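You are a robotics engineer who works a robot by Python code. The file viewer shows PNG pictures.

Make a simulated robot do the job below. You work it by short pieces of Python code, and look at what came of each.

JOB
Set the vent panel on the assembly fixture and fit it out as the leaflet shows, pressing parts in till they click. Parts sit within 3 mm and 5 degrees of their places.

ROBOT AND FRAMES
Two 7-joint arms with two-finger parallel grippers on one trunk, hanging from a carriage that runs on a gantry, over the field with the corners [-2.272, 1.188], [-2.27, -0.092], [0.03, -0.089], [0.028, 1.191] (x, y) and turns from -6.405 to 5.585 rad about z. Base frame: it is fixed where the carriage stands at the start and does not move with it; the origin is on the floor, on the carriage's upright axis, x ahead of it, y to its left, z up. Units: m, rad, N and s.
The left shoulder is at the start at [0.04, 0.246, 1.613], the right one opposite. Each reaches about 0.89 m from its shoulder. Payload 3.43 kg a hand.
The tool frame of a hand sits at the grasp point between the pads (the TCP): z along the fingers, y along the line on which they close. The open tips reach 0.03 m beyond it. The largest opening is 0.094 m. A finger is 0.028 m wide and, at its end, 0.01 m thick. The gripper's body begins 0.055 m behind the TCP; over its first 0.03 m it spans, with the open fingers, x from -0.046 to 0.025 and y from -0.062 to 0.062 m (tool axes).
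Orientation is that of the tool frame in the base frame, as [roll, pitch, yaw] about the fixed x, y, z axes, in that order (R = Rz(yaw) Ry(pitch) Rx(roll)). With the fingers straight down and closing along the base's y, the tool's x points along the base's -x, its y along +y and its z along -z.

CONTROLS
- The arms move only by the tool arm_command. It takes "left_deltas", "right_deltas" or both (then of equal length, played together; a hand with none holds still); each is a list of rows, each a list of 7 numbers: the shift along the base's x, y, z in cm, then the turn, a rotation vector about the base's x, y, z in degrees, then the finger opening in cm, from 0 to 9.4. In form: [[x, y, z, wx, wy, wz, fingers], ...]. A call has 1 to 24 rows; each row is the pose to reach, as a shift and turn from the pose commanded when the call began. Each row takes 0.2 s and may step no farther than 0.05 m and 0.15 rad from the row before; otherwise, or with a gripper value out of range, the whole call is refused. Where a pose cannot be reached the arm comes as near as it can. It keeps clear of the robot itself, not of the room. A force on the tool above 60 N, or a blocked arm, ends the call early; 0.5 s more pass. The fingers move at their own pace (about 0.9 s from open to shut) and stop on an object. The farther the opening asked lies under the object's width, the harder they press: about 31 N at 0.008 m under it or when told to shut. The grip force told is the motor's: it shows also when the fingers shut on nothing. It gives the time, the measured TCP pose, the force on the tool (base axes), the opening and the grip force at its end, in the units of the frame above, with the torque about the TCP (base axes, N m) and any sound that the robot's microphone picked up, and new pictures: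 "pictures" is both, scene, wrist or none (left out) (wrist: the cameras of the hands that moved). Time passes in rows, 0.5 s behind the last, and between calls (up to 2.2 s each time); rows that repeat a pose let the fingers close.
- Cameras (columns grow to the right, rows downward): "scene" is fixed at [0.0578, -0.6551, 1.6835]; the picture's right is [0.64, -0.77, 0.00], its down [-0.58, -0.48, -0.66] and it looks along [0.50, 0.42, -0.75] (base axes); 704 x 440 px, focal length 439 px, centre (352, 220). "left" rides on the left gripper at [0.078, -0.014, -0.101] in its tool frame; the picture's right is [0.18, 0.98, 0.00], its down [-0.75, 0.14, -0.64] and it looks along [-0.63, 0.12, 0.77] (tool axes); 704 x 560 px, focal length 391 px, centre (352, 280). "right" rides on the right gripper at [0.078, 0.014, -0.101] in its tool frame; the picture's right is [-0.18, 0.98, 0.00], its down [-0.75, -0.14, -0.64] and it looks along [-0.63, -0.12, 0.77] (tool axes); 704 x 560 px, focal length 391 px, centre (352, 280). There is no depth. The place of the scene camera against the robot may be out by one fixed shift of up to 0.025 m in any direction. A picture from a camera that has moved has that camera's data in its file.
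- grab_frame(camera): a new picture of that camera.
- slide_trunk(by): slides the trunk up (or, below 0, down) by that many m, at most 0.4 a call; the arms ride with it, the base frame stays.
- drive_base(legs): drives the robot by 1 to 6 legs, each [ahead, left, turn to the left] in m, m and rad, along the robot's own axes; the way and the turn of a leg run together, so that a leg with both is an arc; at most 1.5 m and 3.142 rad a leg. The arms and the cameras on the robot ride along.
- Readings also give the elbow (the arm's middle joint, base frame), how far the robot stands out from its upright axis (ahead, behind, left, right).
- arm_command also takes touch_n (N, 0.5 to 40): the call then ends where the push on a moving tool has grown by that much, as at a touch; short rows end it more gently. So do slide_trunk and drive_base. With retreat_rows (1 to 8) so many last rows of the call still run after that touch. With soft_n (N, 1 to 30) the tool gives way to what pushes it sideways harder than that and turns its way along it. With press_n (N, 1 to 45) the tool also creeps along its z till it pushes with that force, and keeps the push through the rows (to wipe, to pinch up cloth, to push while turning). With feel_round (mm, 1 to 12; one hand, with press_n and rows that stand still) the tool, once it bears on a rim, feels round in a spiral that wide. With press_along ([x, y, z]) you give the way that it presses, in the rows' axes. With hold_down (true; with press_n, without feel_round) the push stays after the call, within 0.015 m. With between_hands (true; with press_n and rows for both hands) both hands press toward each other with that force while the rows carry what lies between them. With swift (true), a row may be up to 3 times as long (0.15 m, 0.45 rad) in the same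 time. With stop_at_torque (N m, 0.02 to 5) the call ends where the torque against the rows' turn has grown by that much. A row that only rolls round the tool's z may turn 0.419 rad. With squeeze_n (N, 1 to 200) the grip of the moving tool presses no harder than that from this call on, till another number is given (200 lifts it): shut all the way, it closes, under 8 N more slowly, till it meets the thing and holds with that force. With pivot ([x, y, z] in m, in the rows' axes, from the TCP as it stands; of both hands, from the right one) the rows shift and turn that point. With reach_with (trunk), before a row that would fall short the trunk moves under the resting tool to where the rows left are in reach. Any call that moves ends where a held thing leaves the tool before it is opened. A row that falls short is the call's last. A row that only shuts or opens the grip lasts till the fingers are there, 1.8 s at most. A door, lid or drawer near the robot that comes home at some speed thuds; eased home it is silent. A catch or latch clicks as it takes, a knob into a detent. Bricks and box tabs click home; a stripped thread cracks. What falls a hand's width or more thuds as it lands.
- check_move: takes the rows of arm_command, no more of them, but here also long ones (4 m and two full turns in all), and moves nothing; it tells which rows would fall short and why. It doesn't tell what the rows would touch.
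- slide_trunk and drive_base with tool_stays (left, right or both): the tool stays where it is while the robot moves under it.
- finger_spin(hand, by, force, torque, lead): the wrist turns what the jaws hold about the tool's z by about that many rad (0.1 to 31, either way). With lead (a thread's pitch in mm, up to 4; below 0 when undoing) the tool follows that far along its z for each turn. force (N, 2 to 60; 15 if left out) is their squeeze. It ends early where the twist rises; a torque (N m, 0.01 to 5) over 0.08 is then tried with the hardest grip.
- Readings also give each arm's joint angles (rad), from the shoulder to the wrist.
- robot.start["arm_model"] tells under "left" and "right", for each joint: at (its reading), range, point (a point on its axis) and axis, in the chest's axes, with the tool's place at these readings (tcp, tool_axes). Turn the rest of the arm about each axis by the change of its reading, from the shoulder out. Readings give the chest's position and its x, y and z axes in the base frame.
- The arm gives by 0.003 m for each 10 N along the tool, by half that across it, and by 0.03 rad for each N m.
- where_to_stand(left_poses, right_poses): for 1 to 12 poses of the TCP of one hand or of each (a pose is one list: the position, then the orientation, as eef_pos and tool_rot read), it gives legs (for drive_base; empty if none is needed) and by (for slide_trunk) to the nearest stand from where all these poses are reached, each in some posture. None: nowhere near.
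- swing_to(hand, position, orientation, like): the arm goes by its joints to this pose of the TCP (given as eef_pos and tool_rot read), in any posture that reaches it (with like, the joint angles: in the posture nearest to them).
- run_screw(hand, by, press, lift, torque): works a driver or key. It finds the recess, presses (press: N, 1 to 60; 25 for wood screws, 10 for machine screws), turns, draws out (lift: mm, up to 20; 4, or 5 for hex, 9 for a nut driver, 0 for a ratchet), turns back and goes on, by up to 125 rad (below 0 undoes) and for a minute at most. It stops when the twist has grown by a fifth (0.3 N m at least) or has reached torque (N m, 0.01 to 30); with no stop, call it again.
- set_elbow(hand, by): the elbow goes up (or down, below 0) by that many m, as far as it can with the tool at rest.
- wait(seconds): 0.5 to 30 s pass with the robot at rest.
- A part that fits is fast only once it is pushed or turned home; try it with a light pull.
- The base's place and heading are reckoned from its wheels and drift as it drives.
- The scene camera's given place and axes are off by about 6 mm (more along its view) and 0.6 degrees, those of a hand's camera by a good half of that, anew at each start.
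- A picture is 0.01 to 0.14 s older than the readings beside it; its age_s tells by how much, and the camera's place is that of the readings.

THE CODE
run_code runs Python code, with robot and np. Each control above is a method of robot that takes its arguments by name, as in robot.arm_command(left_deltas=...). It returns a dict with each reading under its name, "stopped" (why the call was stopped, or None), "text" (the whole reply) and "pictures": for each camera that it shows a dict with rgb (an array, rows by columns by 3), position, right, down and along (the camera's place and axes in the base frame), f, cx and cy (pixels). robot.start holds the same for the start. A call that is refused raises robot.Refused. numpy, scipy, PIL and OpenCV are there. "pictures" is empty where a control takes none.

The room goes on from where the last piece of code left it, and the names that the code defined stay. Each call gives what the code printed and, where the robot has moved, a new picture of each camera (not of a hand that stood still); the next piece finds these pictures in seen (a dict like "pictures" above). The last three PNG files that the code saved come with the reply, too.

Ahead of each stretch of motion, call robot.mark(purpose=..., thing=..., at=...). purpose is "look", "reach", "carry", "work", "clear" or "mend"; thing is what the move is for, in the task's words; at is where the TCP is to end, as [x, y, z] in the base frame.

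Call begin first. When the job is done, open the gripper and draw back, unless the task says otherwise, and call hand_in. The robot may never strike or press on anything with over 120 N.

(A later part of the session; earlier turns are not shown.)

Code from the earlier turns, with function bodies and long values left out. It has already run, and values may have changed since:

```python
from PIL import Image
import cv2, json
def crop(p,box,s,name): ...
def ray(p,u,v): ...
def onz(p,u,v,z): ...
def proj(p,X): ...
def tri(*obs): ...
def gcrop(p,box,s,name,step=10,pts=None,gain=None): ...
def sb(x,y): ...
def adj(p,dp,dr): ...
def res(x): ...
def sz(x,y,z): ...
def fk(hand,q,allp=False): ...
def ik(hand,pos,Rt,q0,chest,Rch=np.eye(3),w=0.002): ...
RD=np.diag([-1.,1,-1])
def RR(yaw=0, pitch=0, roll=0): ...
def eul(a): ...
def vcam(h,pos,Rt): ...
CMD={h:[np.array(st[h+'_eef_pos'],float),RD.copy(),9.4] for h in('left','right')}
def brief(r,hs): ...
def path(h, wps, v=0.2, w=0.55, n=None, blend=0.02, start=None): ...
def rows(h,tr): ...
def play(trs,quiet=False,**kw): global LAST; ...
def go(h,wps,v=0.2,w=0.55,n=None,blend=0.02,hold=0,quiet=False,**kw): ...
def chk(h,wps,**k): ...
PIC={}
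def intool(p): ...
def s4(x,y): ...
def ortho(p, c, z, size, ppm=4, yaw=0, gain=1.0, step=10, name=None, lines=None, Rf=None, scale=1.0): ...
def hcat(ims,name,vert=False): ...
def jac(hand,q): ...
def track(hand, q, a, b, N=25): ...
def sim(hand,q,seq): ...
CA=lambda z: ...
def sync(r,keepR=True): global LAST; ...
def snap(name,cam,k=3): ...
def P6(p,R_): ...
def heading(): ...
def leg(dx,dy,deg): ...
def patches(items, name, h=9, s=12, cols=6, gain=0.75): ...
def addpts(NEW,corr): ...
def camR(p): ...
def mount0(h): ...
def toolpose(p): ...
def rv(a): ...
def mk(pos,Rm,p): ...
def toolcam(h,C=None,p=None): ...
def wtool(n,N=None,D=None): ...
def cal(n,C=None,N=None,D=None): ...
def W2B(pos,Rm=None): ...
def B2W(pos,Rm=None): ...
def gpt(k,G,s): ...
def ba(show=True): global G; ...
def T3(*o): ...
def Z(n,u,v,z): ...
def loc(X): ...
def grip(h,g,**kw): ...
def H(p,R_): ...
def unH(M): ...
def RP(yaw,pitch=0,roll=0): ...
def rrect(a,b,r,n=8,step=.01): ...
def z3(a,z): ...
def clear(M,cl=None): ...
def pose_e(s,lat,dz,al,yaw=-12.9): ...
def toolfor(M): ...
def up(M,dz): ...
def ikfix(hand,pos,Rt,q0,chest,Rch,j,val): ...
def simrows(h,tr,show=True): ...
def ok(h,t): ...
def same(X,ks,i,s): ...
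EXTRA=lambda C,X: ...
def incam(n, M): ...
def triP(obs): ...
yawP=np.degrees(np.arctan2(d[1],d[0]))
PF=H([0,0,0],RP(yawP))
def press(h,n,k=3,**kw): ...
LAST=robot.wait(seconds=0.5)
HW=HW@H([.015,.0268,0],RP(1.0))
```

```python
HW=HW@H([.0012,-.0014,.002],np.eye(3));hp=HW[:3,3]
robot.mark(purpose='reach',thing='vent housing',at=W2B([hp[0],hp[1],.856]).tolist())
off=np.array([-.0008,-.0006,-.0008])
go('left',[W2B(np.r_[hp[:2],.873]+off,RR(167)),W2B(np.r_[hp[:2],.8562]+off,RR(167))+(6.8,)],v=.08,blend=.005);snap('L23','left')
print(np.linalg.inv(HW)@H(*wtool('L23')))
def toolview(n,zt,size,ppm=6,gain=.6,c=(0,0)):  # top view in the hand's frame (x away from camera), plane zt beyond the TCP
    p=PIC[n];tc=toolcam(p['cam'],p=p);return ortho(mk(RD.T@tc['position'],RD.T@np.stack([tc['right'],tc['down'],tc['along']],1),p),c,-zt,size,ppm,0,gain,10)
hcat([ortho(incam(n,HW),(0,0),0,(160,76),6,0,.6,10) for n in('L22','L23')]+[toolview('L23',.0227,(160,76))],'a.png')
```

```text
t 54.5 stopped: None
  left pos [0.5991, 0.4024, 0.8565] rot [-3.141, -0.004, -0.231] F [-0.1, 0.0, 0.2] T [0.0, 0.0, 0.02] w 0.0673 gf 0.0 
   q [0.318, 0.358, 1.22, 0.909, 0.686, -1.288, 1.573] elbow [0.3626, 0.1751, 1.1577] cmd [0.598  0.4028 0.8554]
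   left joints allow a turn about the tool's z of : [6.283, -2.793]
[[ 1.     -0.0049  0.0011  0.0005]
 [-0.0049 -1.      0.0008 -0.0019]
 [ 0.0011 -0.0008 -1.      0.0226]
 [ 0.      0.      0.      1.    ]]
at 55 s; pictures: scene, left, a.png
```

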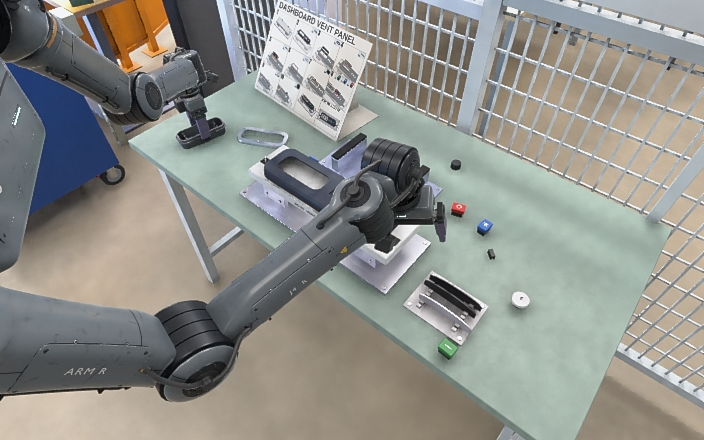

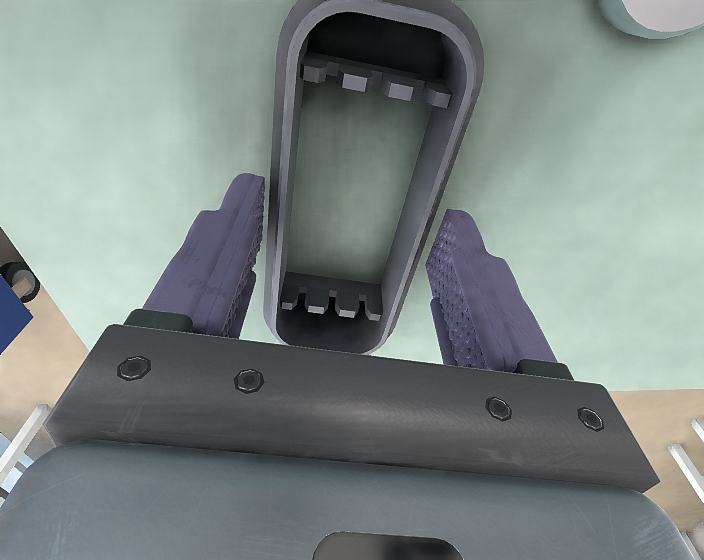

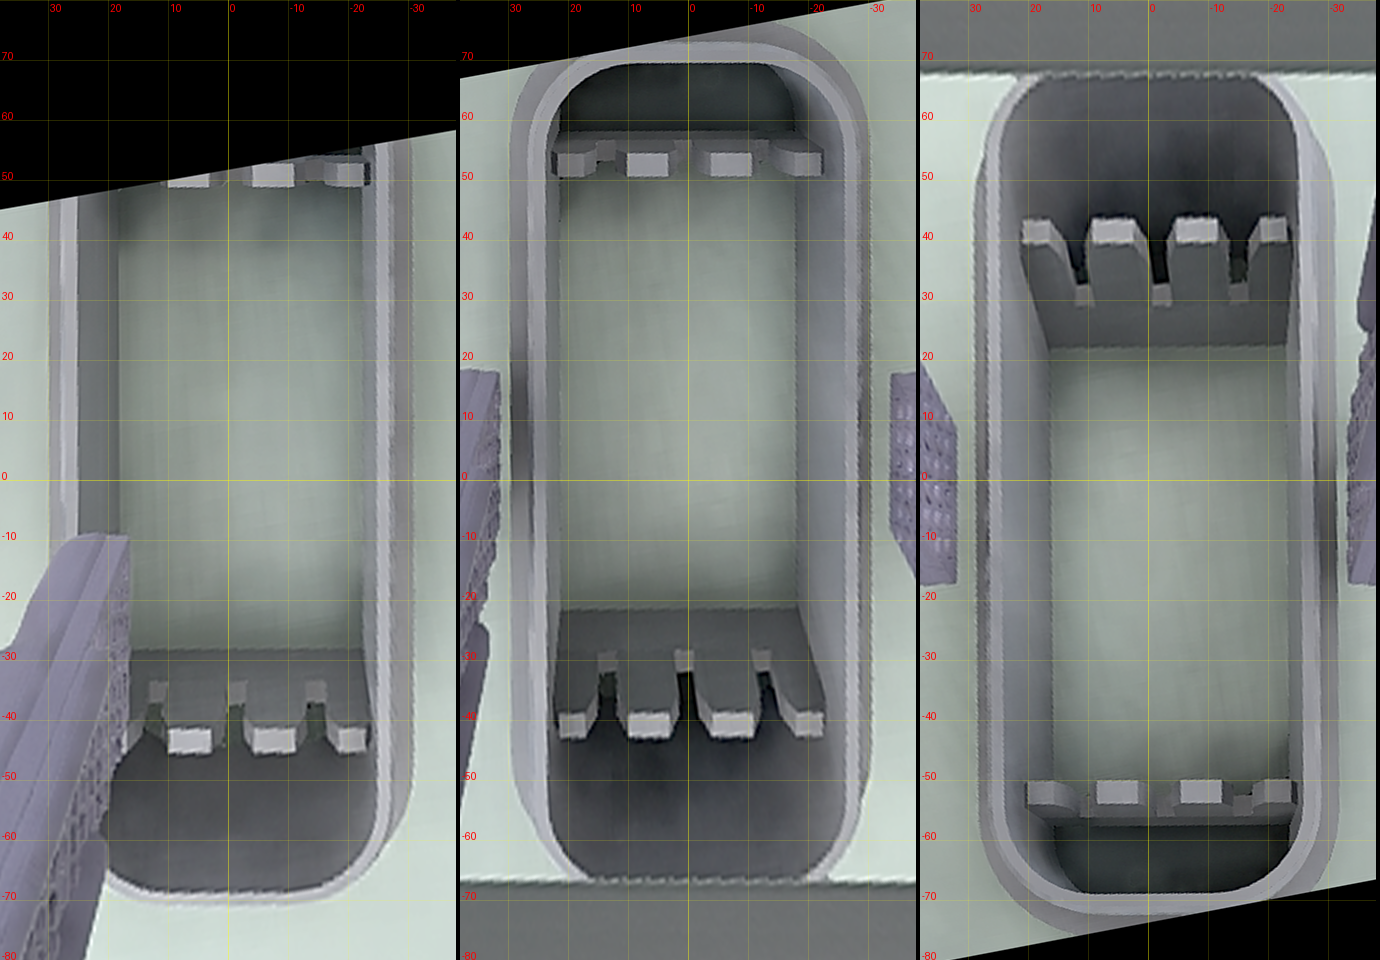

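```python
p_,R_,_=CMD['left'];p_=p_+R_@[0,-.001,0]
t=[(p_,R_,5.8),(p_,R_,5.8),(p_,R_,5.8),(p_-[0,0,.001],R_,5.8),(p_-[0,0,.002],R_,5.8)]
r=play({'left':t})
r=grip('left',0)
snap('L24','left');print(wtool('L24'))
hcat([toolview(n,.0225,(160,76)) for n in('L23','L24')],'a.png')
```

```text
t 55.7 stopped: None
  left pos [0.5985, 0.4029, 0.857] rot [-3.141, -0.004, -0.231] F [-2.9, -3.4, 9.5] T [-0.06, 0.06, 0.03] w 0.0584 gf 0.0 
   q [0.319, 0.363, 1.223, 0.899, 0.682, -1.283, 1.574] elbow [0.3613, 0.1787, 1.16] cmd [0.5982 0.4038 0.8534]
   left joints allow a turn about the tool's z of : [6.283, -2.793]
t 57.1 stopped: None
  left pos [0.5988, 0.403, 0.8572] rot [-3.141, -0.006, -0.23] F [-0.5, 0.3, 3.6] T [-0.1, -0.17, -0.03] w 0.055 gf 30.6 
   q [0.319, 0.361, 1.223, 0.902, 0.682, -1.283, 1.574] elbow [0.3618, 0.1739, 1.1598] cmd [0.5982 0.4038 0.8534]
   left_mean force : [-1.07, -0.4, 4.6]
   right_mean force : [-0.07, -0.05, 0.17]
   left joints allow a turn about the tool's z of : [6.283, -2.793]
(array([0.5996, 0.4016, 0.8569]), array([[ 0.9736, -0.2283,  0.0042],
       [-0.2283, -0.9736,  0.0002],
       [ 0.004 , -0.0011, -1.    ]]))
at 57 s; pictures: scene, left, a.png
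```

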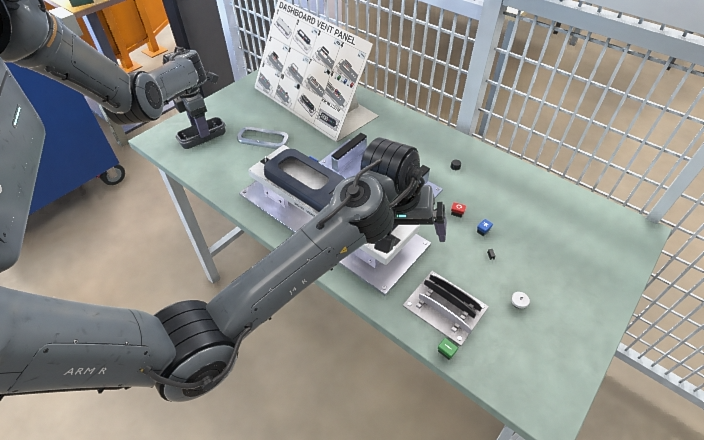

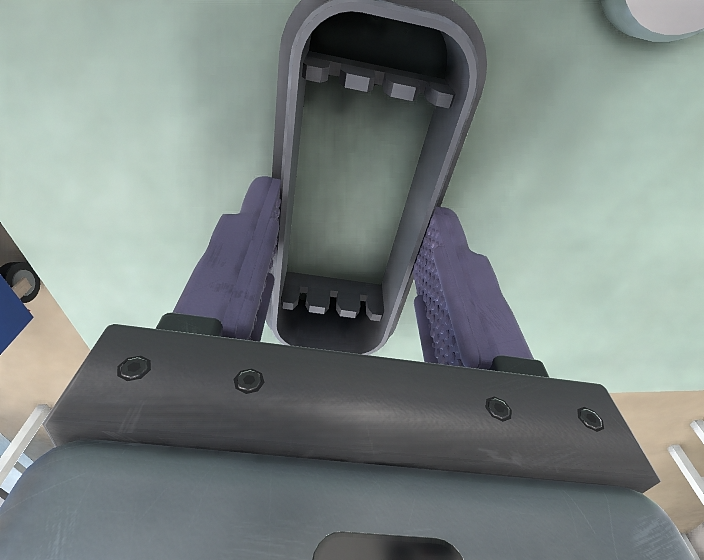

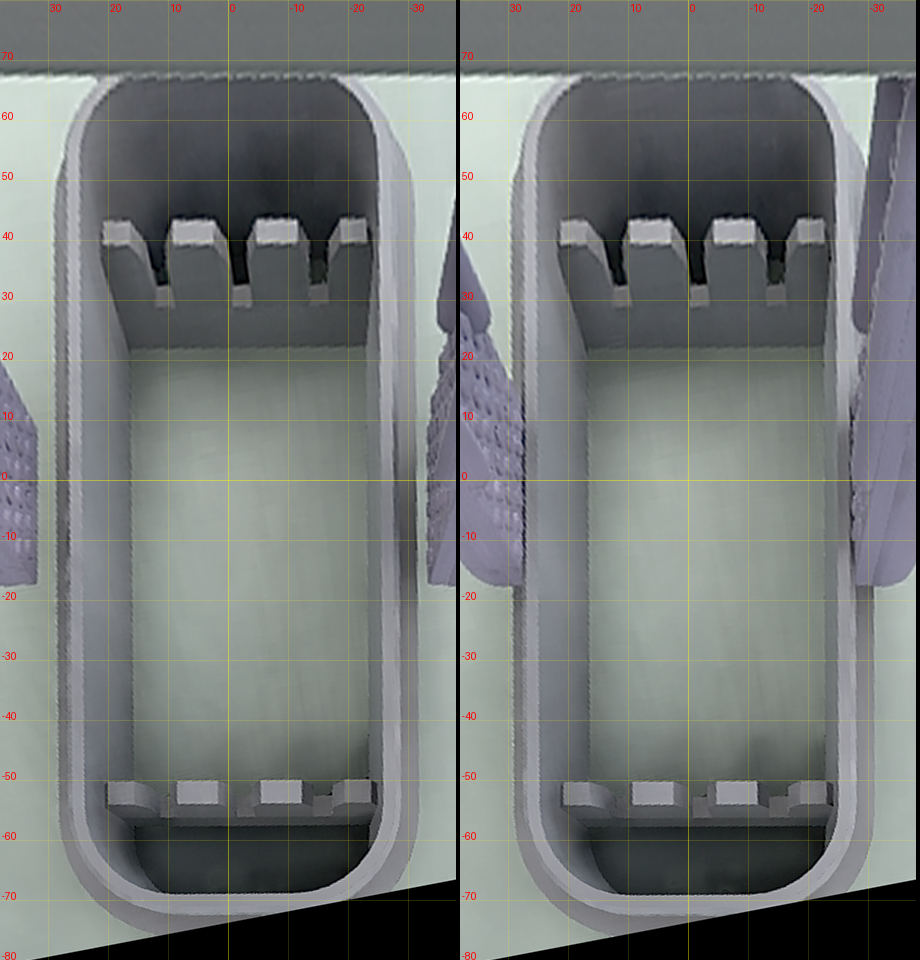

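```python
VC=(PF@[.0838,.0007,0,1])[:3];VC[2]=.9195;print(VC)
robot.mark(purpose='carry',thing='vent housing',at=W2B([VC[0],VC[1],.952]).tolist())
W=[([.599,.395,.90],RR(165)),([.60,.19,.992],RR(125)),W2B([VC[0],VC[1]+.02,.992],RR(yawP+2)),W2B([VC[0],VC[1],.983],RR(yawP))]
t=path('left',W,v=.18,blend=.012)
if ok('left',t):
    play({'left':t});snap('L25','left');print(wtool('L25'))
    hcat([toolview(n,.0225,(160,76)) for n in('L24','L25')]+[ortho(incam('L25',PF),(.0838,.0007),.0265,(240,130),4,0,.6)],'a.png')
```

```text
[ 0.5988 -0.0454  0.9195]
t 60.8 stopped: None
  left pos [0.5996, -0.0442, 0.9854] rot [-3.141, 0.002, -1.575] F [-0.2, 0.2, -0.3] T [0.03, -0.02, -0.02] w 0.055 gf 31.0 
   q [0.15, 0.155, -0.024, 1.646, 0.609, -1.843, 1.541] elbow [0.2909, 0.1106, 1.1192] cmd [ 0.5985 -0.0445  0.983 ]
   left joints allow a turn about the tool's z of : [1.745, -1.92]
(array([ 0.5994, -0.0454,  0.9851]), array([[-0.0053, -1.    ,  0.0011],
       [-1.    ,  0.0053,  0.0031],
       [-0.0031, -0.0011, -1.    ]]))
at 61 s; pictures: scene, left, a.png
```

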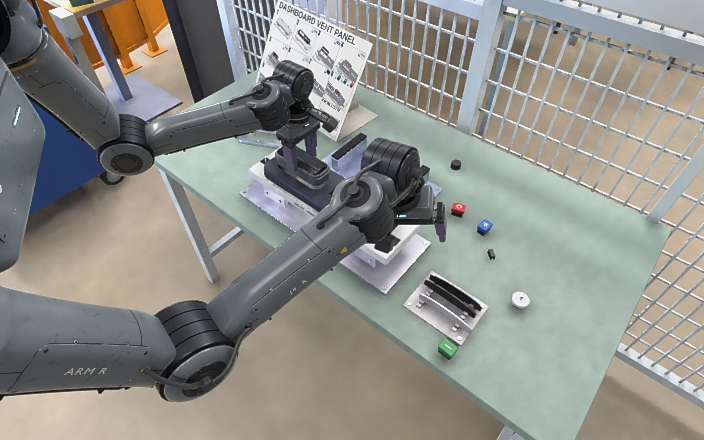

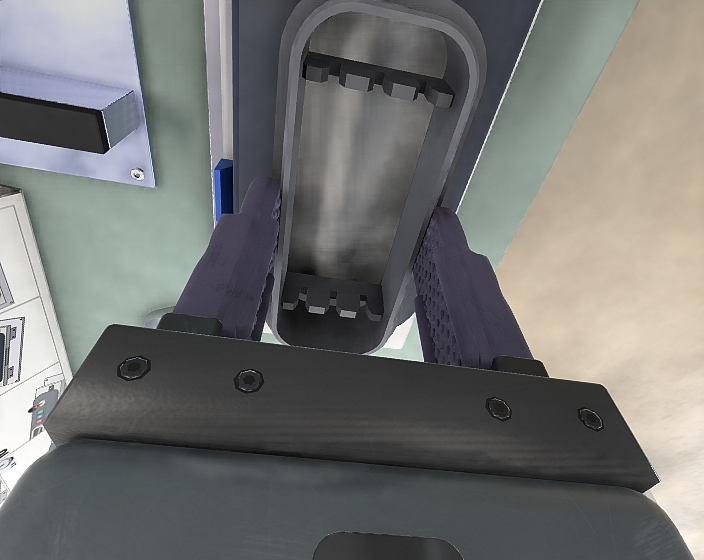

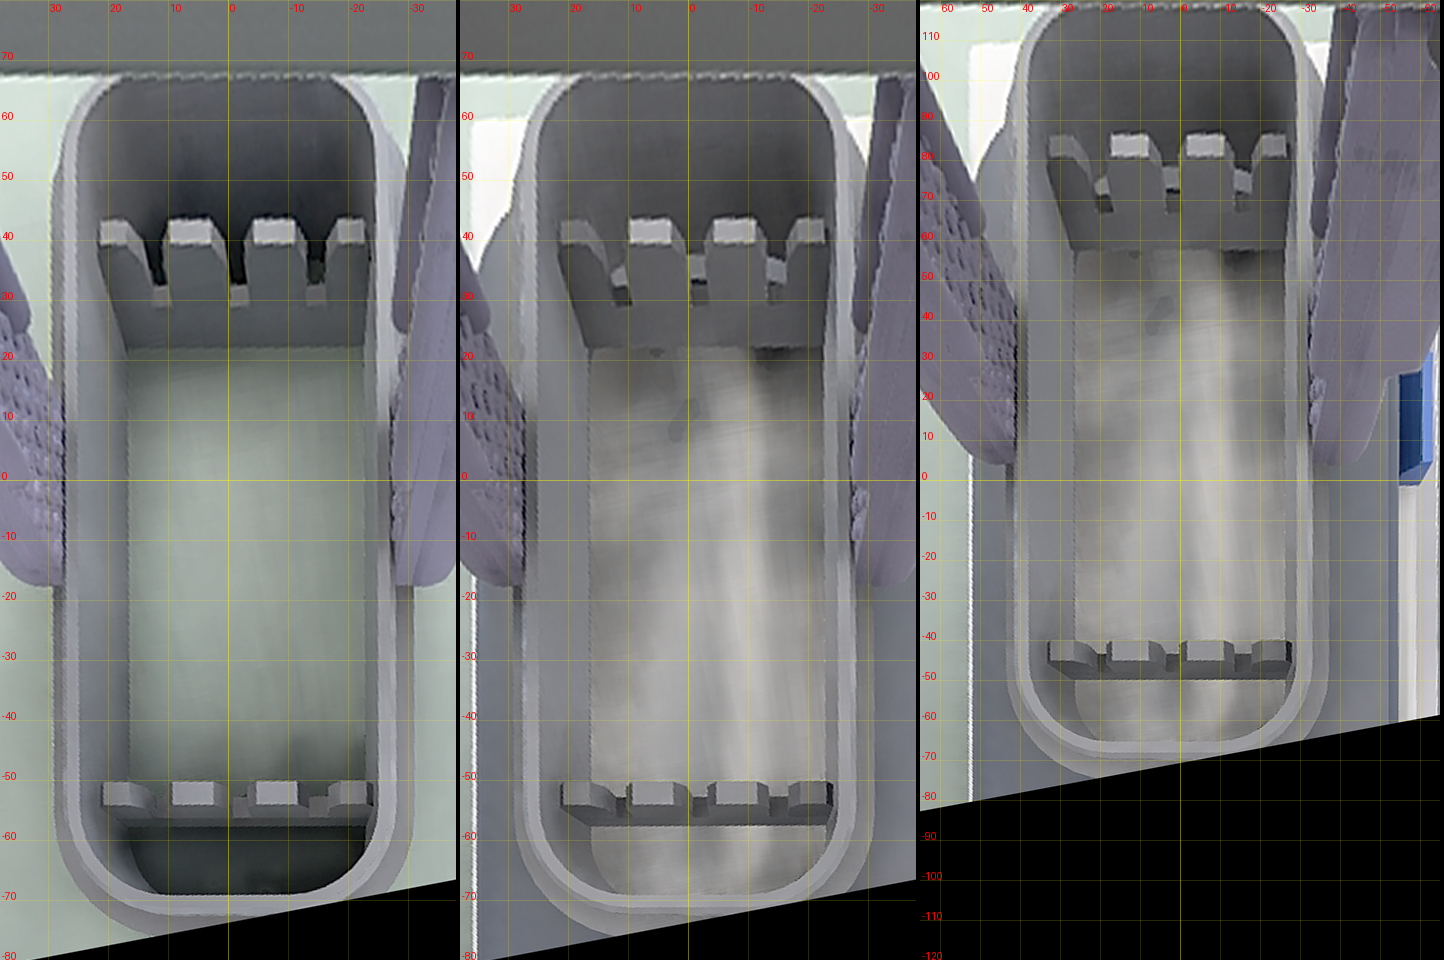

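```python
robot.mark(purpose='work',thing='vent housing',at=W2B([VC[0],VC[1],.952]).tolist())
p_,R_,_=CMD['left'];R_=rv([0,0,np.radians(-.2)])@R_
r=go('left',[(p_+[-.0002,0,-.005],R_),(p_+[-.0002,0,-.034],R_)],v=.025,blend=0,touch_n=6)
snap('L26','left');print(wtool('L26'))
```

```text
t 62.9 stopped: None
  left pos [0.5987, -0.0441, 0.9511] rot [-3.14, 0.001, -1.572] F [1.0, 2.5, 2.4] T [0.08, 0.02, 0.0] w 0.055 gf 30.8 
   q [0.143, 0.103, 0.014, 1.567, 0.609, -1.744, 1.503] elbow [0.2779, 0.0955, 1.119] cmd [ 0.5983 -0.0445  0.949 ]
   left joints allow a turn about the tool's z of : [5.934, -2.094]
(array([ 0.5982, -0.0452,  0.9514]), array([[-0.0018, -1.    ,  0.0025],
       [-1.    ,  0.0018,  0.0025],
       [-0.0025, -0.0025, -1.    ]]))
at 63 s; pictures: scene, left
```

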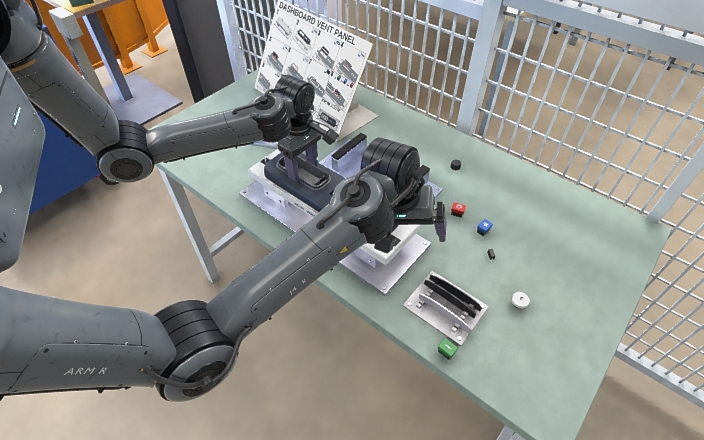

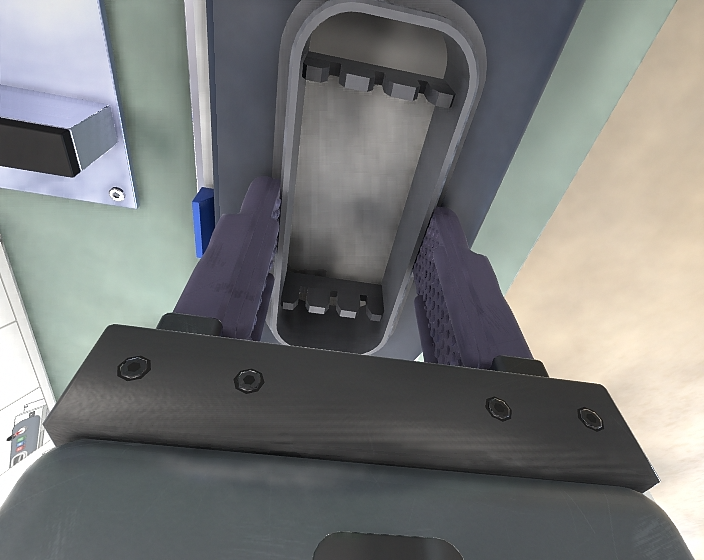

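```python
r=press('left',30,5)
snap('L27','left');print(wtool('L27'))
```

```text
t 64.0 stopped: None
  left pos [0.6007, -0.0431, 0.9504] rot [3.14, -0.001, -1.572] F [-8.2, 4.6, 28.5] T [0.04, 0.18, 0.03] w 0.055 gf 31.2 
   q [0.145, 0.099, 0.019, 1.562, 0.609, -1.74, 1.497] elbow [0.2766, 0.097, 1.1193] cmd [ 0.6007 -0.0431  0.9504]
   left_mean force : [-7.26, 4.39, 23.43]
   right_mean force : [0.16, 0.22, 0.39]
   left joints allow a turn about the tool's z of : [5.934, -2.094]
   heard : snap
(array([ 0.6   , -0.0447,  0.9503]), array([[-0.0033, -1.    , -0.    ],
       [-1.    ,  0.0033,  0.0005],
       [-0.0005,  0.    , -1.    ]]))
at 64 s; pictures: scene
```

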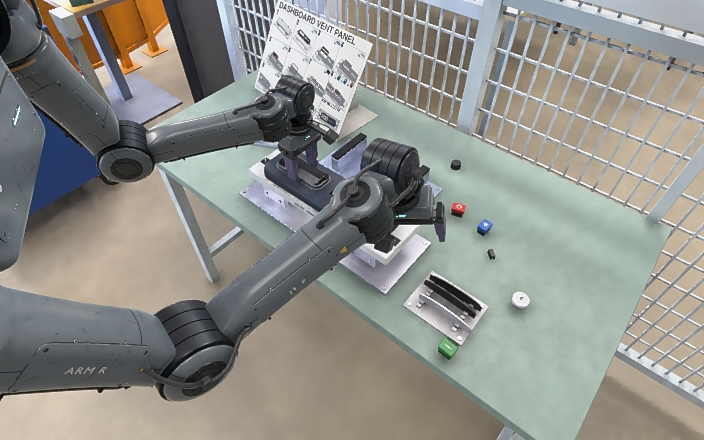

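```python
def pull(h,d=.003,name=None):
    p_,R_,g=CMD[h]
    r=play({h:[(p_+[0,0,d*.6],R_,g),(p_+[0,0,d],R_,g),(p_+[0,0,d],R_,g)]})
    if name:snap(name,h)
    return p_
pseat=pull('left',.003,'L28')
hcat([toolview(n,.031,(170,140),4.5) for n in('L27','L28')],'a.png')
```

```text
t 64.7 stopped: None
  left pos [0.6006, -0.0431, 0.9504] rot [3.14, -0.001, -1.572] F [-6.1, 3.7, 19.9] T [0.0, 0.11, -0.01] w 0.055 gf 31.1 
   q [0.145, 0.101, 0.017, 1.564, 0.611, -1.742, 1.497] elbow [0.2769, 0.0952, 1.1179] cmd [ 0.6007 -0.0431  0.9534]
   left joints allow a turn about the tool's z of : [5.934, -2.094]
at 65 s; pictures: scene, a.png
```

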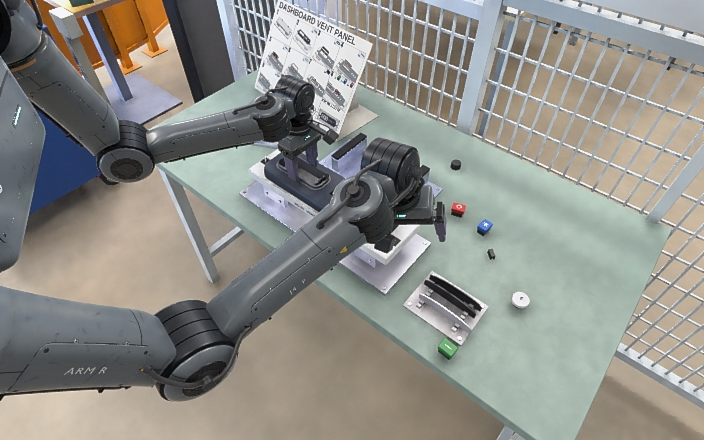

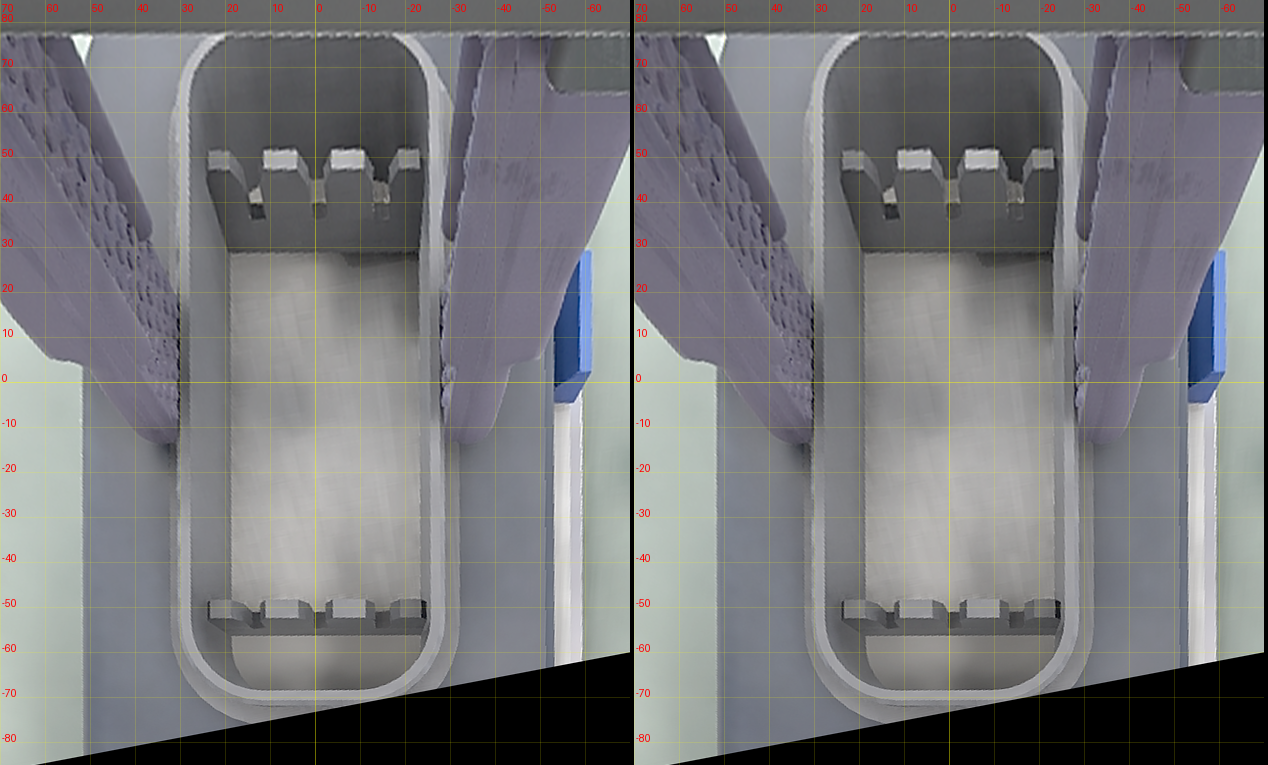

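```python
def pull(h,d=.0025,name=None):
    F=np.array(LAST[h+'_force']);m=np.array(LAST[h+'_eef_pos']);_,R_,g=CMD[h]
    CMD[h][0]=np.array([CMD[h][0][0],CMD[h][0][1],m[2]-F[2]*.00033]);p_=CMD[h][0].copy();p_[2]=m[2]
    r=play({h:[(p_,R_,g),(p_+[0,0,d],R_,g),(p_+[0,0,d],R_,g)]})
    if name:snap(name,h)
    return p_
pseat=pull('left',.003,'L28')
hcat([toolview(n,.031,(170,140),4.5) for n in('L27','L28')],'a.png')
```

```text
t 65.4 stopped: None
  left pos [0.6005, -0.0431, 0.9505] rot [-3.141, 0.001, -1.572] F [1.9, 3.7, -2.0] T [-0.19, -0.01, -0.01] w 0.055 gf 31.3 
   q [0.143, 0.103, 0.016, 1.566, 0.611, -1.742, 1.499] elbow [0.2779, 0.0974, 1.1209] cmd [ 0.6007 -0.0431  0.9534]
   left joints allow a turn about the tool's z of : [5.934, -2.094]
at 65 s; pictures: scene, a.png
```

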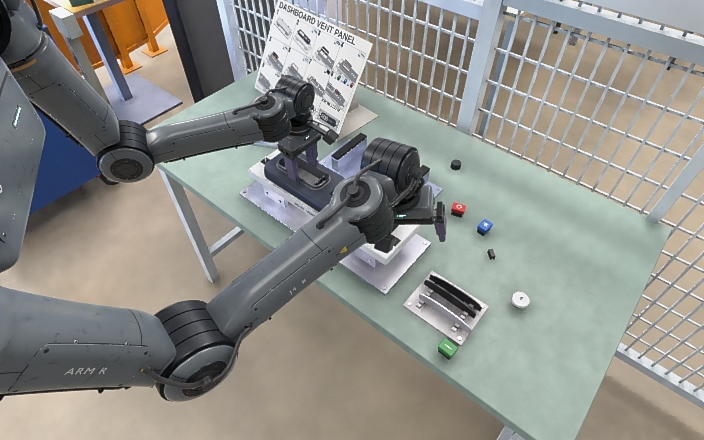

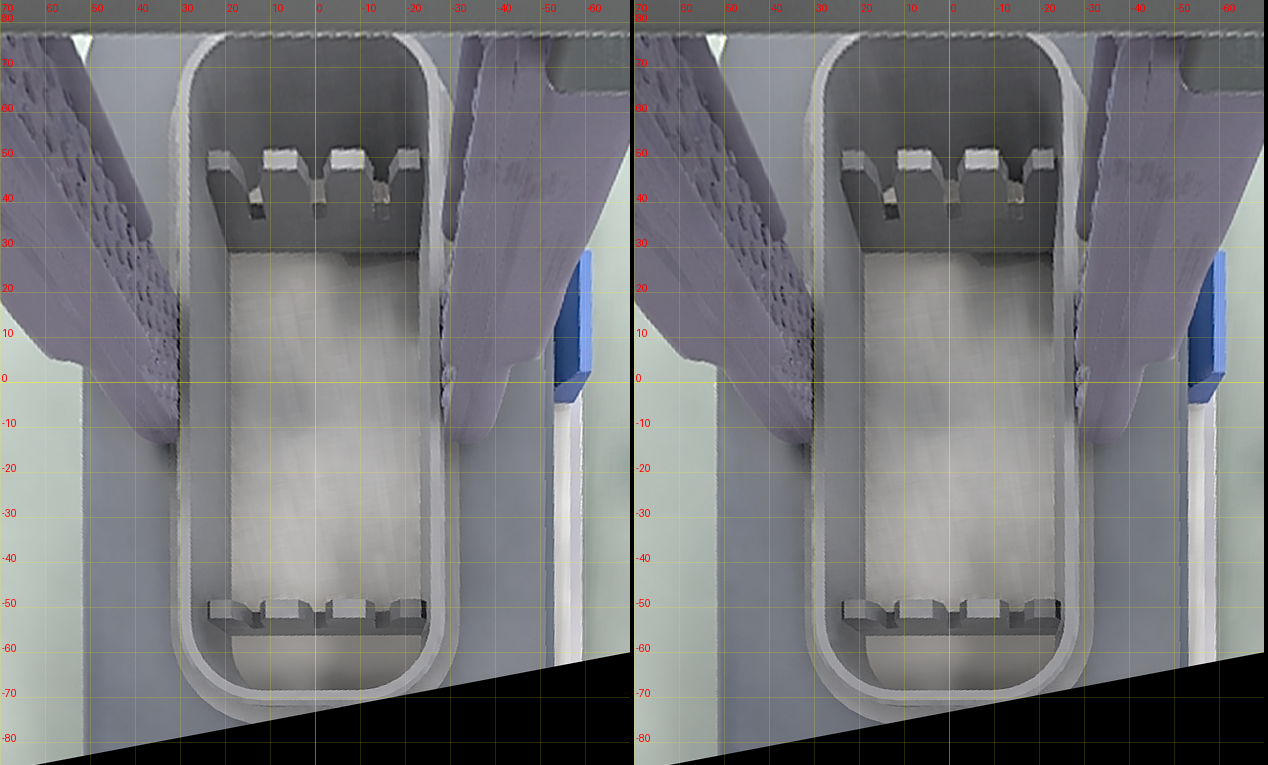

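```python
def resync(h):
    m=np.array(LAST[h+'_eef_pos']);CMD[h][0]=m;CMD[h][1]=eul(LAST[h+'_tool_rot'])
robot.mark(purpose='clear',thing='vent housing',at=[.60,-.043,.985])
p_,R_,_=CMD['left']
play({'left':[(p_,R_,6.6),(p_,R_,6.8),(p_+[0,0,.003],R_,7.4),(p_+[0,0,.015],R_,8.2),(p_+[0,0,.028],R_,8.6)]})
snap('L29','left');resync('left')
hcat([ortho(incam('L29',PF),(.0838,.0007),.0252,(180,130),5,0,.6)]+[ortho(n,(.717,.254),.808,(180,90),5,117,1) for n in('L1','S2')],'a.png')
```

```text
t 67.3 stopped: None
  left pos [0.5996, -0.0462, 0.9804] rot [-3.141, 0.001, -1.572] F [1.2, -0.7, 0.2] T [-0.01, 0.02, -0.01] w 0.0858 gf 0.0 
   q [0.148, 0.15, -0.024, 1.639, 0.62, -1.833, 1.532] elbow [0.2835, 0.1086, 1.1193] cmd [ 0.6007 -0.0431  0.9814]
   left joints allow a turn about the tool's z of : [1.745, -1.92]
at 67 s; pictures: scene, left, a.png
```

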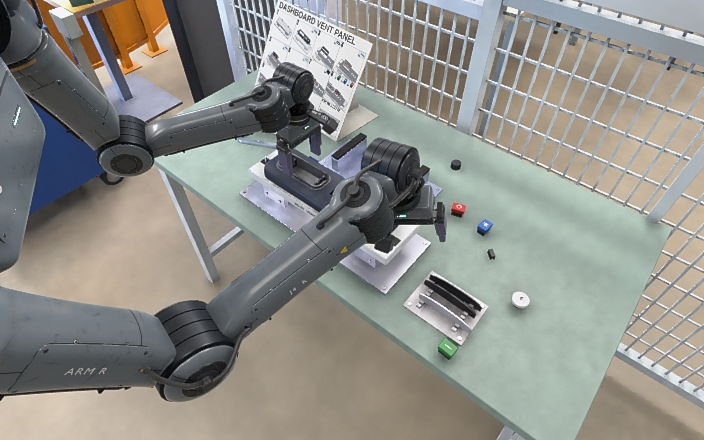

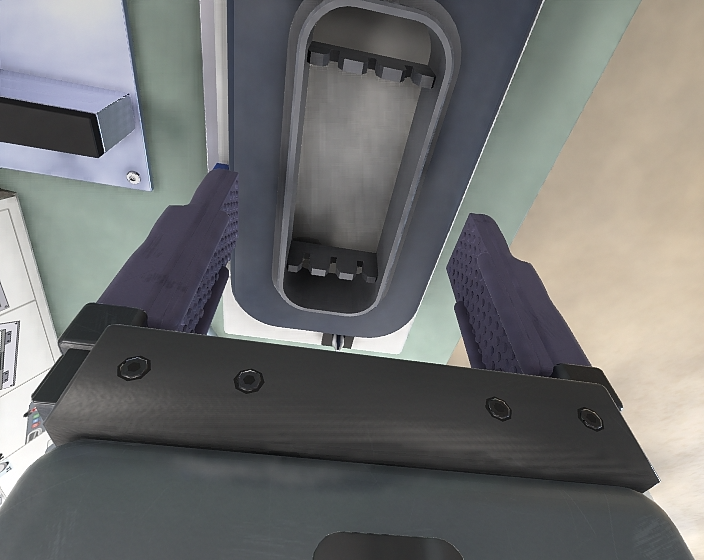

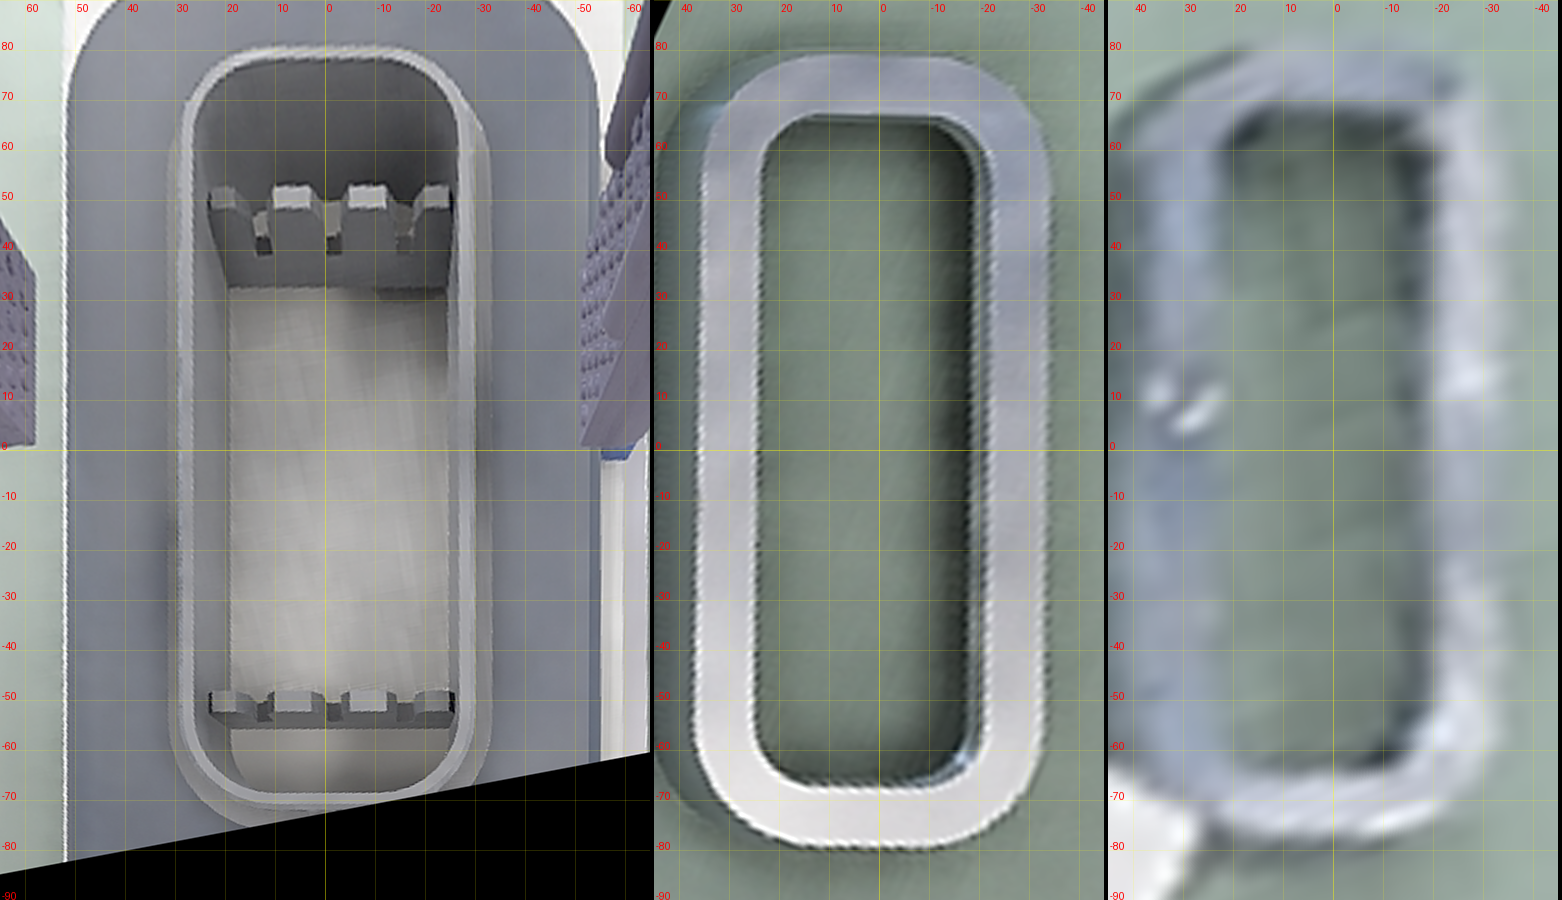

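```python
BW=H([.717,.254,.809],RP(116.3))@H([0,.0022,0],np.eye(3));bp=BW[:3,3]
robot.mark(purpose='reach',thing='bezel',at=W2B([bp[0],bp[1],.832]).tolist())
t=path('left',[([.675,.15,.975],RR(108),8.6),W2B([bp[0],bp[1],.915],RR(116.3))])
if ok('left',t):
    play({'left':t});snap('L30','left')
    sync(robot.slide_trunk(by=-0.05),True);snap('L31','left');snap('R7','right')
    hcat([ortho(incam(n,BW),(0,0),0,(180,90),5,0,1) for n in('L1','L30','L31')],'a.png')
    print([incam(n,BW)['position'] for n in('L1','L30','L31')])
```

```text
t 70.0 stopped: None
  left pos [0.7139, 0.2541, 0.9146] rot [-3.138, 0.0, -1.113] F [-0.4, -0.2, 0.0] T [-0.02, 0.0, -0.02] w 0.0858 gf 0.0 
   q [0.408, 0.328, 0.745, 0.967, 0.531, -1.464, 1.265] elbow [0.3835, 0.1394, 1.1702] cmd [0.7145 0.254  0.915 ]
   left joints allow a turn about the tool's z of : [6.283, -3.665]
t 71.2 stopped: None
  left pos [0.7129, 0.2539, 0.8651] rot [-3.14, 0.0, -1.115] F [0.1, -0.7, -0.9] T [-0.02, 0.04, -0.02] w 0.0858 gf 0.0 
   q [0.403, 0.326, 0.744, 0.974, 0.506, -1.471, 1.29] elbow [0.3818, 0.1385, 1.1174] cmd [0.7129 0.2539 0.8651]
  right pos [0.5104, -0.4141, 1.0175] rot [-2.895, 0.227, -2.587] F [-0.2, 1.8, -0.1] T [0.0, 0.0, 0.0] w 0.0941 gf 0.0 
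   q [0.456, -0.138, -0.342, 1.428, -0.291, -1.573, -0.429] elbow [0.1063, -0.3528, 1.1114] cmd [ 0.5104 -0.4141  1.0175]
chest [0.0272, -0.0761, 1.3989] [0.026, -0.0793, -0.563]
[array([0.0043, 0.2533, 0.331 ]), array([-0.0794, -0.0129,  0.2083]), array([-0.0792, -0.0121,  0.1587])]
at 71 s; pictures: scene, right, left, a.png
```

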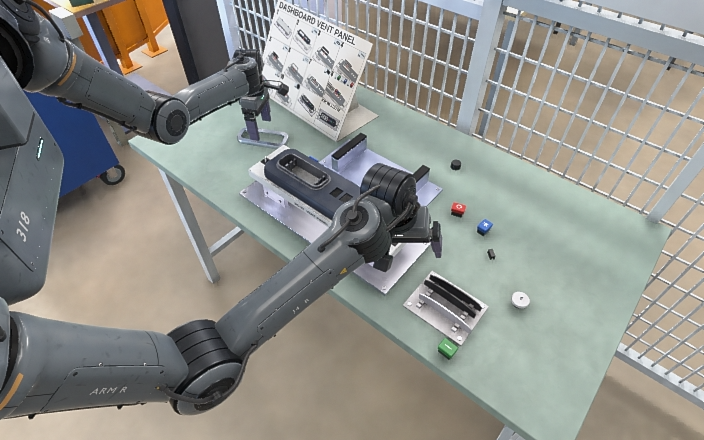

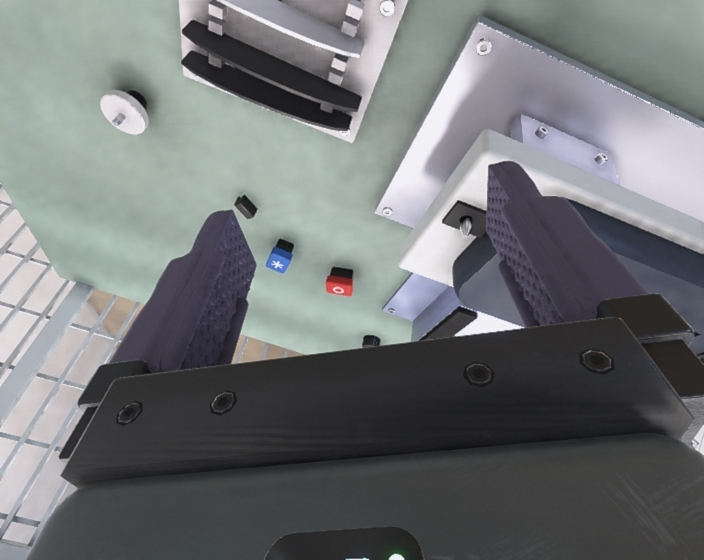

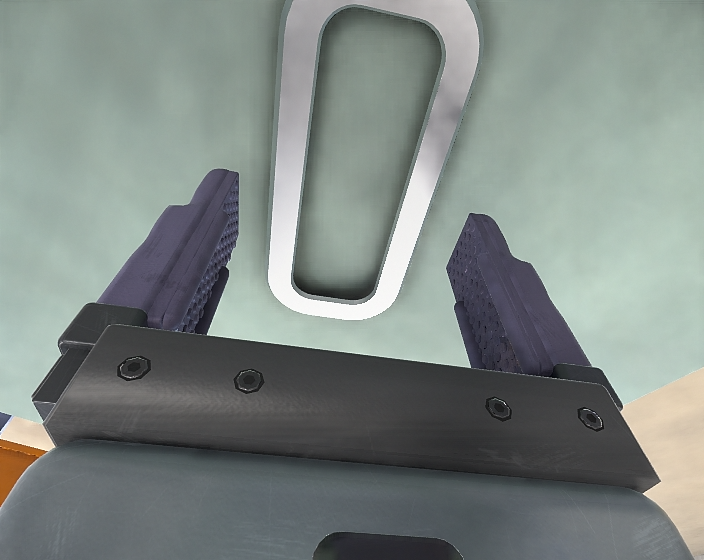

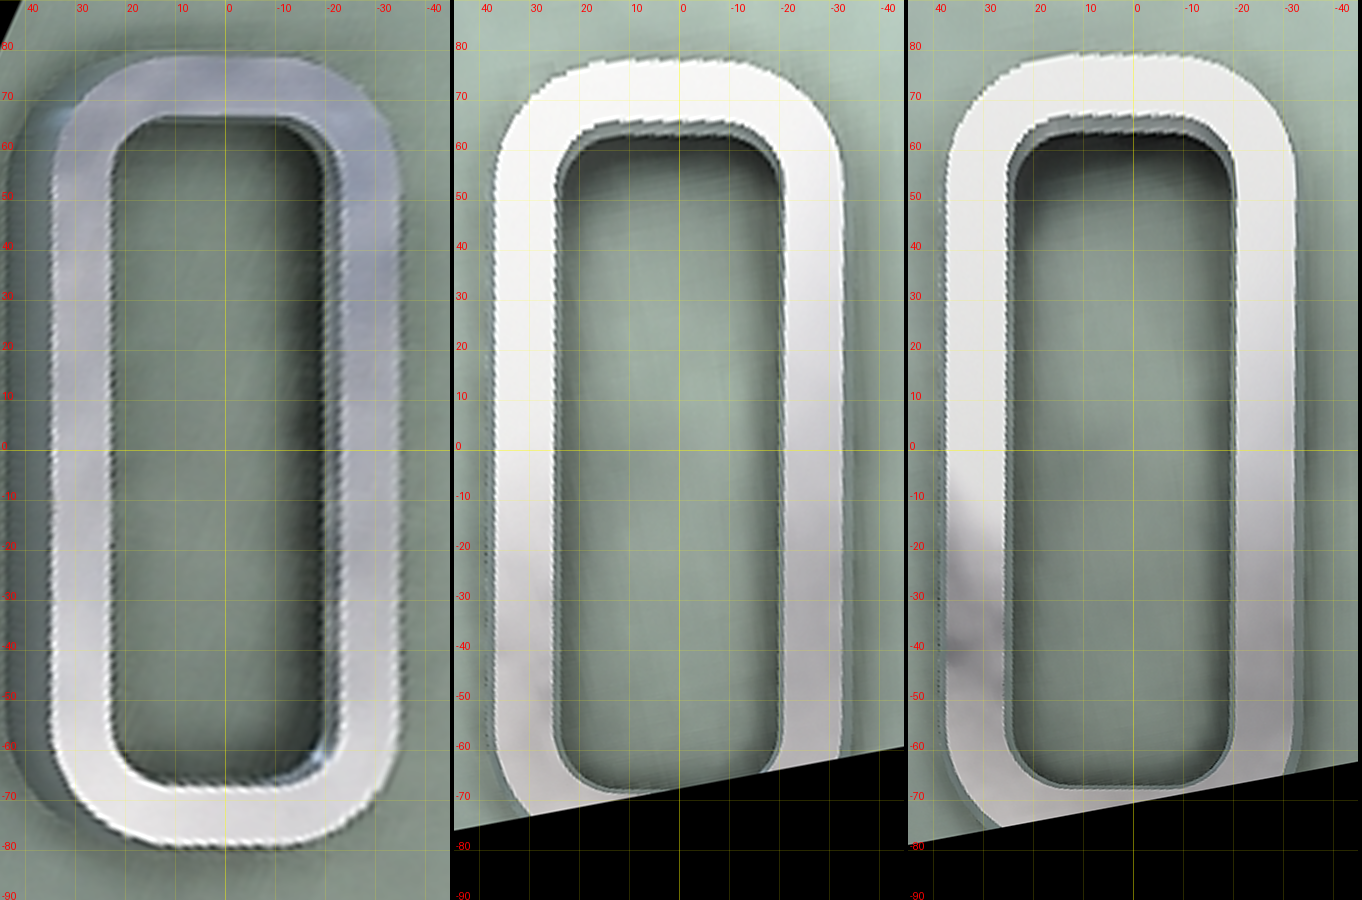

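```python
def aim(h,n,pw,Rw):  # command that puts the tool at a world pose, relative to where picture n found it
    t,Rt=wtool(n);c=PIC[n]['cmd'];a=W2B(pw,Rw);b=W2B(t,Rt)
    return c[0]+a[0]-b[0],a[1]@b[1].T@c[1]
BW=BW@H([-.0004,.0028,.001],np.eye(3));bp=BW[:3,3]
T=aim('left','L31',[bp[0],bp[1],.8313],RR(116.3))
robot.mark(purpose='reach',thing='bezel',at=T[0].tolist())
r=go('left',[T],v=.07);snap('L32','left');print(wtool('L32'))
toolview('L32',.0215,(170,100),5,1).save('a.png')
```

```text
t 72.6 stopped: None
  left pos [0.7134, 0.2536, 0.8319] rot [-3.14, 0.0, -1.115] F [-0.5, 0.2, -0.5] T [0.0, 0.03, 0.01] w 0.0858 gf 0.2 
   q [0.442, 0.33, 0.792, 0.836, 0.464, -1.349, 1.299] elbow [0.3911, 0.136, 1.124] cmd [0.7126 0.2528 0.8314]
   left joints allow a turn about the tool's z of : [6.283, -3.491]
(array([0.7134, 0.2519, 0.8315]), array([[ 0.4394, -0.8983,  0.0014],
       [-0.8983, -0.4393,  0.001 ],
       [-0.0003, -0.0017, -1.    ]]))
at 73 s; pictures: scene, left, a.png
```

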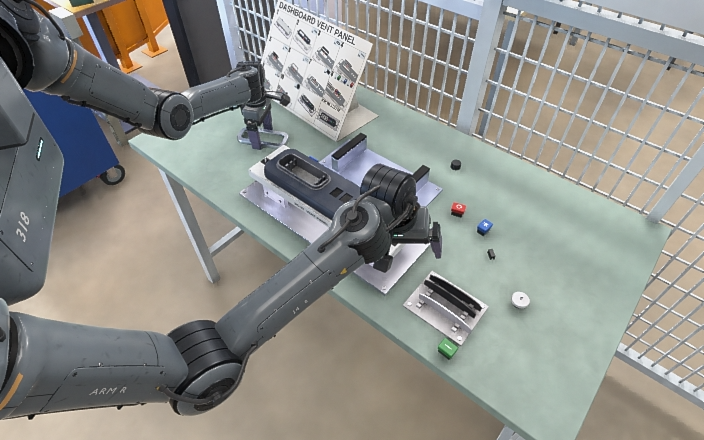

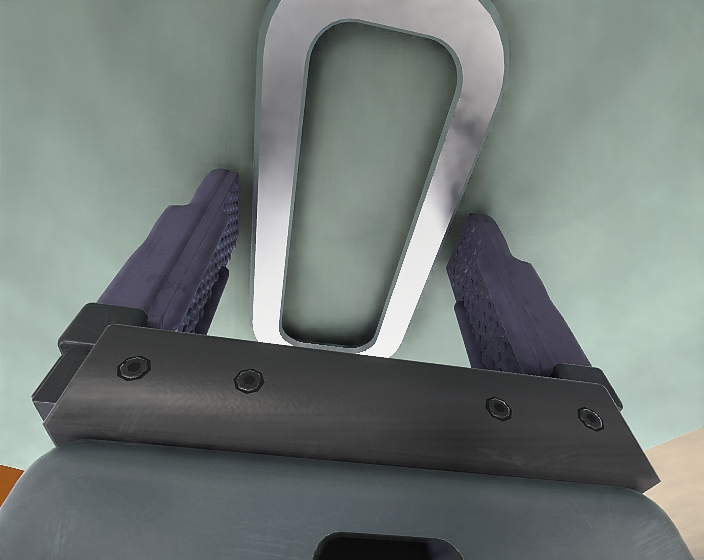

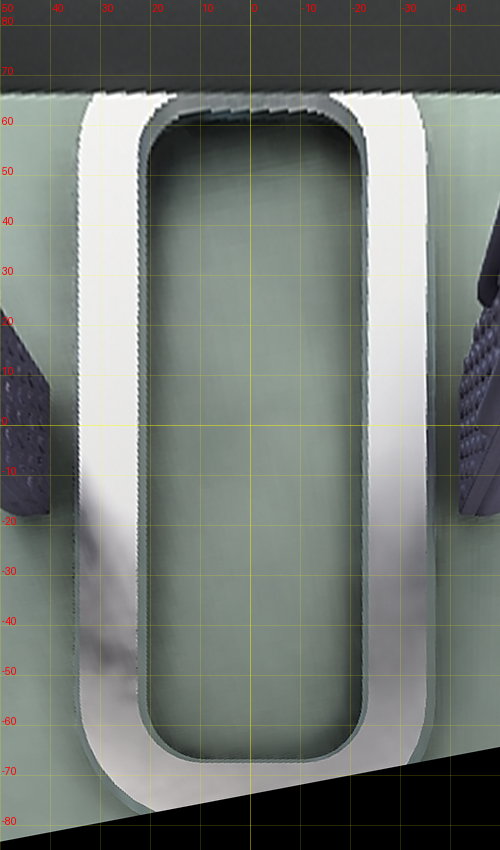

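```python
r=grip('left',0);snap('L33','left')
robot.mark(purpose='carry',thing='bezel',at=[.62,.19,.97])
p_=CMD['left'][0]
t=path('left',[(p_+[-.005,-.003,.04],),([.62,.19,.97],RR(100))],v=.15,blend=.01)
if r['left_grip_width']>.065 and ok('left',t):
    play({'left':t});snap('L34','left')
    hcat([toolview(n,.0215,(170,100),5,1) for n in('L33','L34')],'a.png')
```

```text
t 73.6 stopped: None
  left pos [0.7136, 0.2536, 0.832] rot [-3.141, -0.001, -1.107] F [-0.1, 0.0, 1.1] T [-0.01, -0.01, 0.0] w 0.0729 gf 31.4 
   q [0.443, 0.332, 0.792, 0.836, 0.468, -1.349, 1.302] elbow [0.3911, 0.136, 1.124] cmd [0.7126 0.2528 0.8314]
   left_mean force : [0.06, 0.01, 0.12]
   right_mean force : [0.07, 0.18, -0.23]
   left joints allow a turn about the tool's z of : [6.283, -3.491]
t 75.7 stopped: None
  left pos [0.6209, 0.1899, 0.9695] rot [-3.139, 0.002, -1.395] F [-0.9, 0.7, -0.2] T [0.0, 0.03, 0.0] w 0.0729 gf 30.7 
   q [0.037, 0.258, 0.515, 1.724, 0.59, -1.943, 1.218] elbow [0.2765, 0.1728, 1.0752] cmd [0.62 0.19 0.97]
   left joints allow a turn about the tool's z of : [1.047, -1.92]
at 76 s; pictures: scene, left, a.png
```

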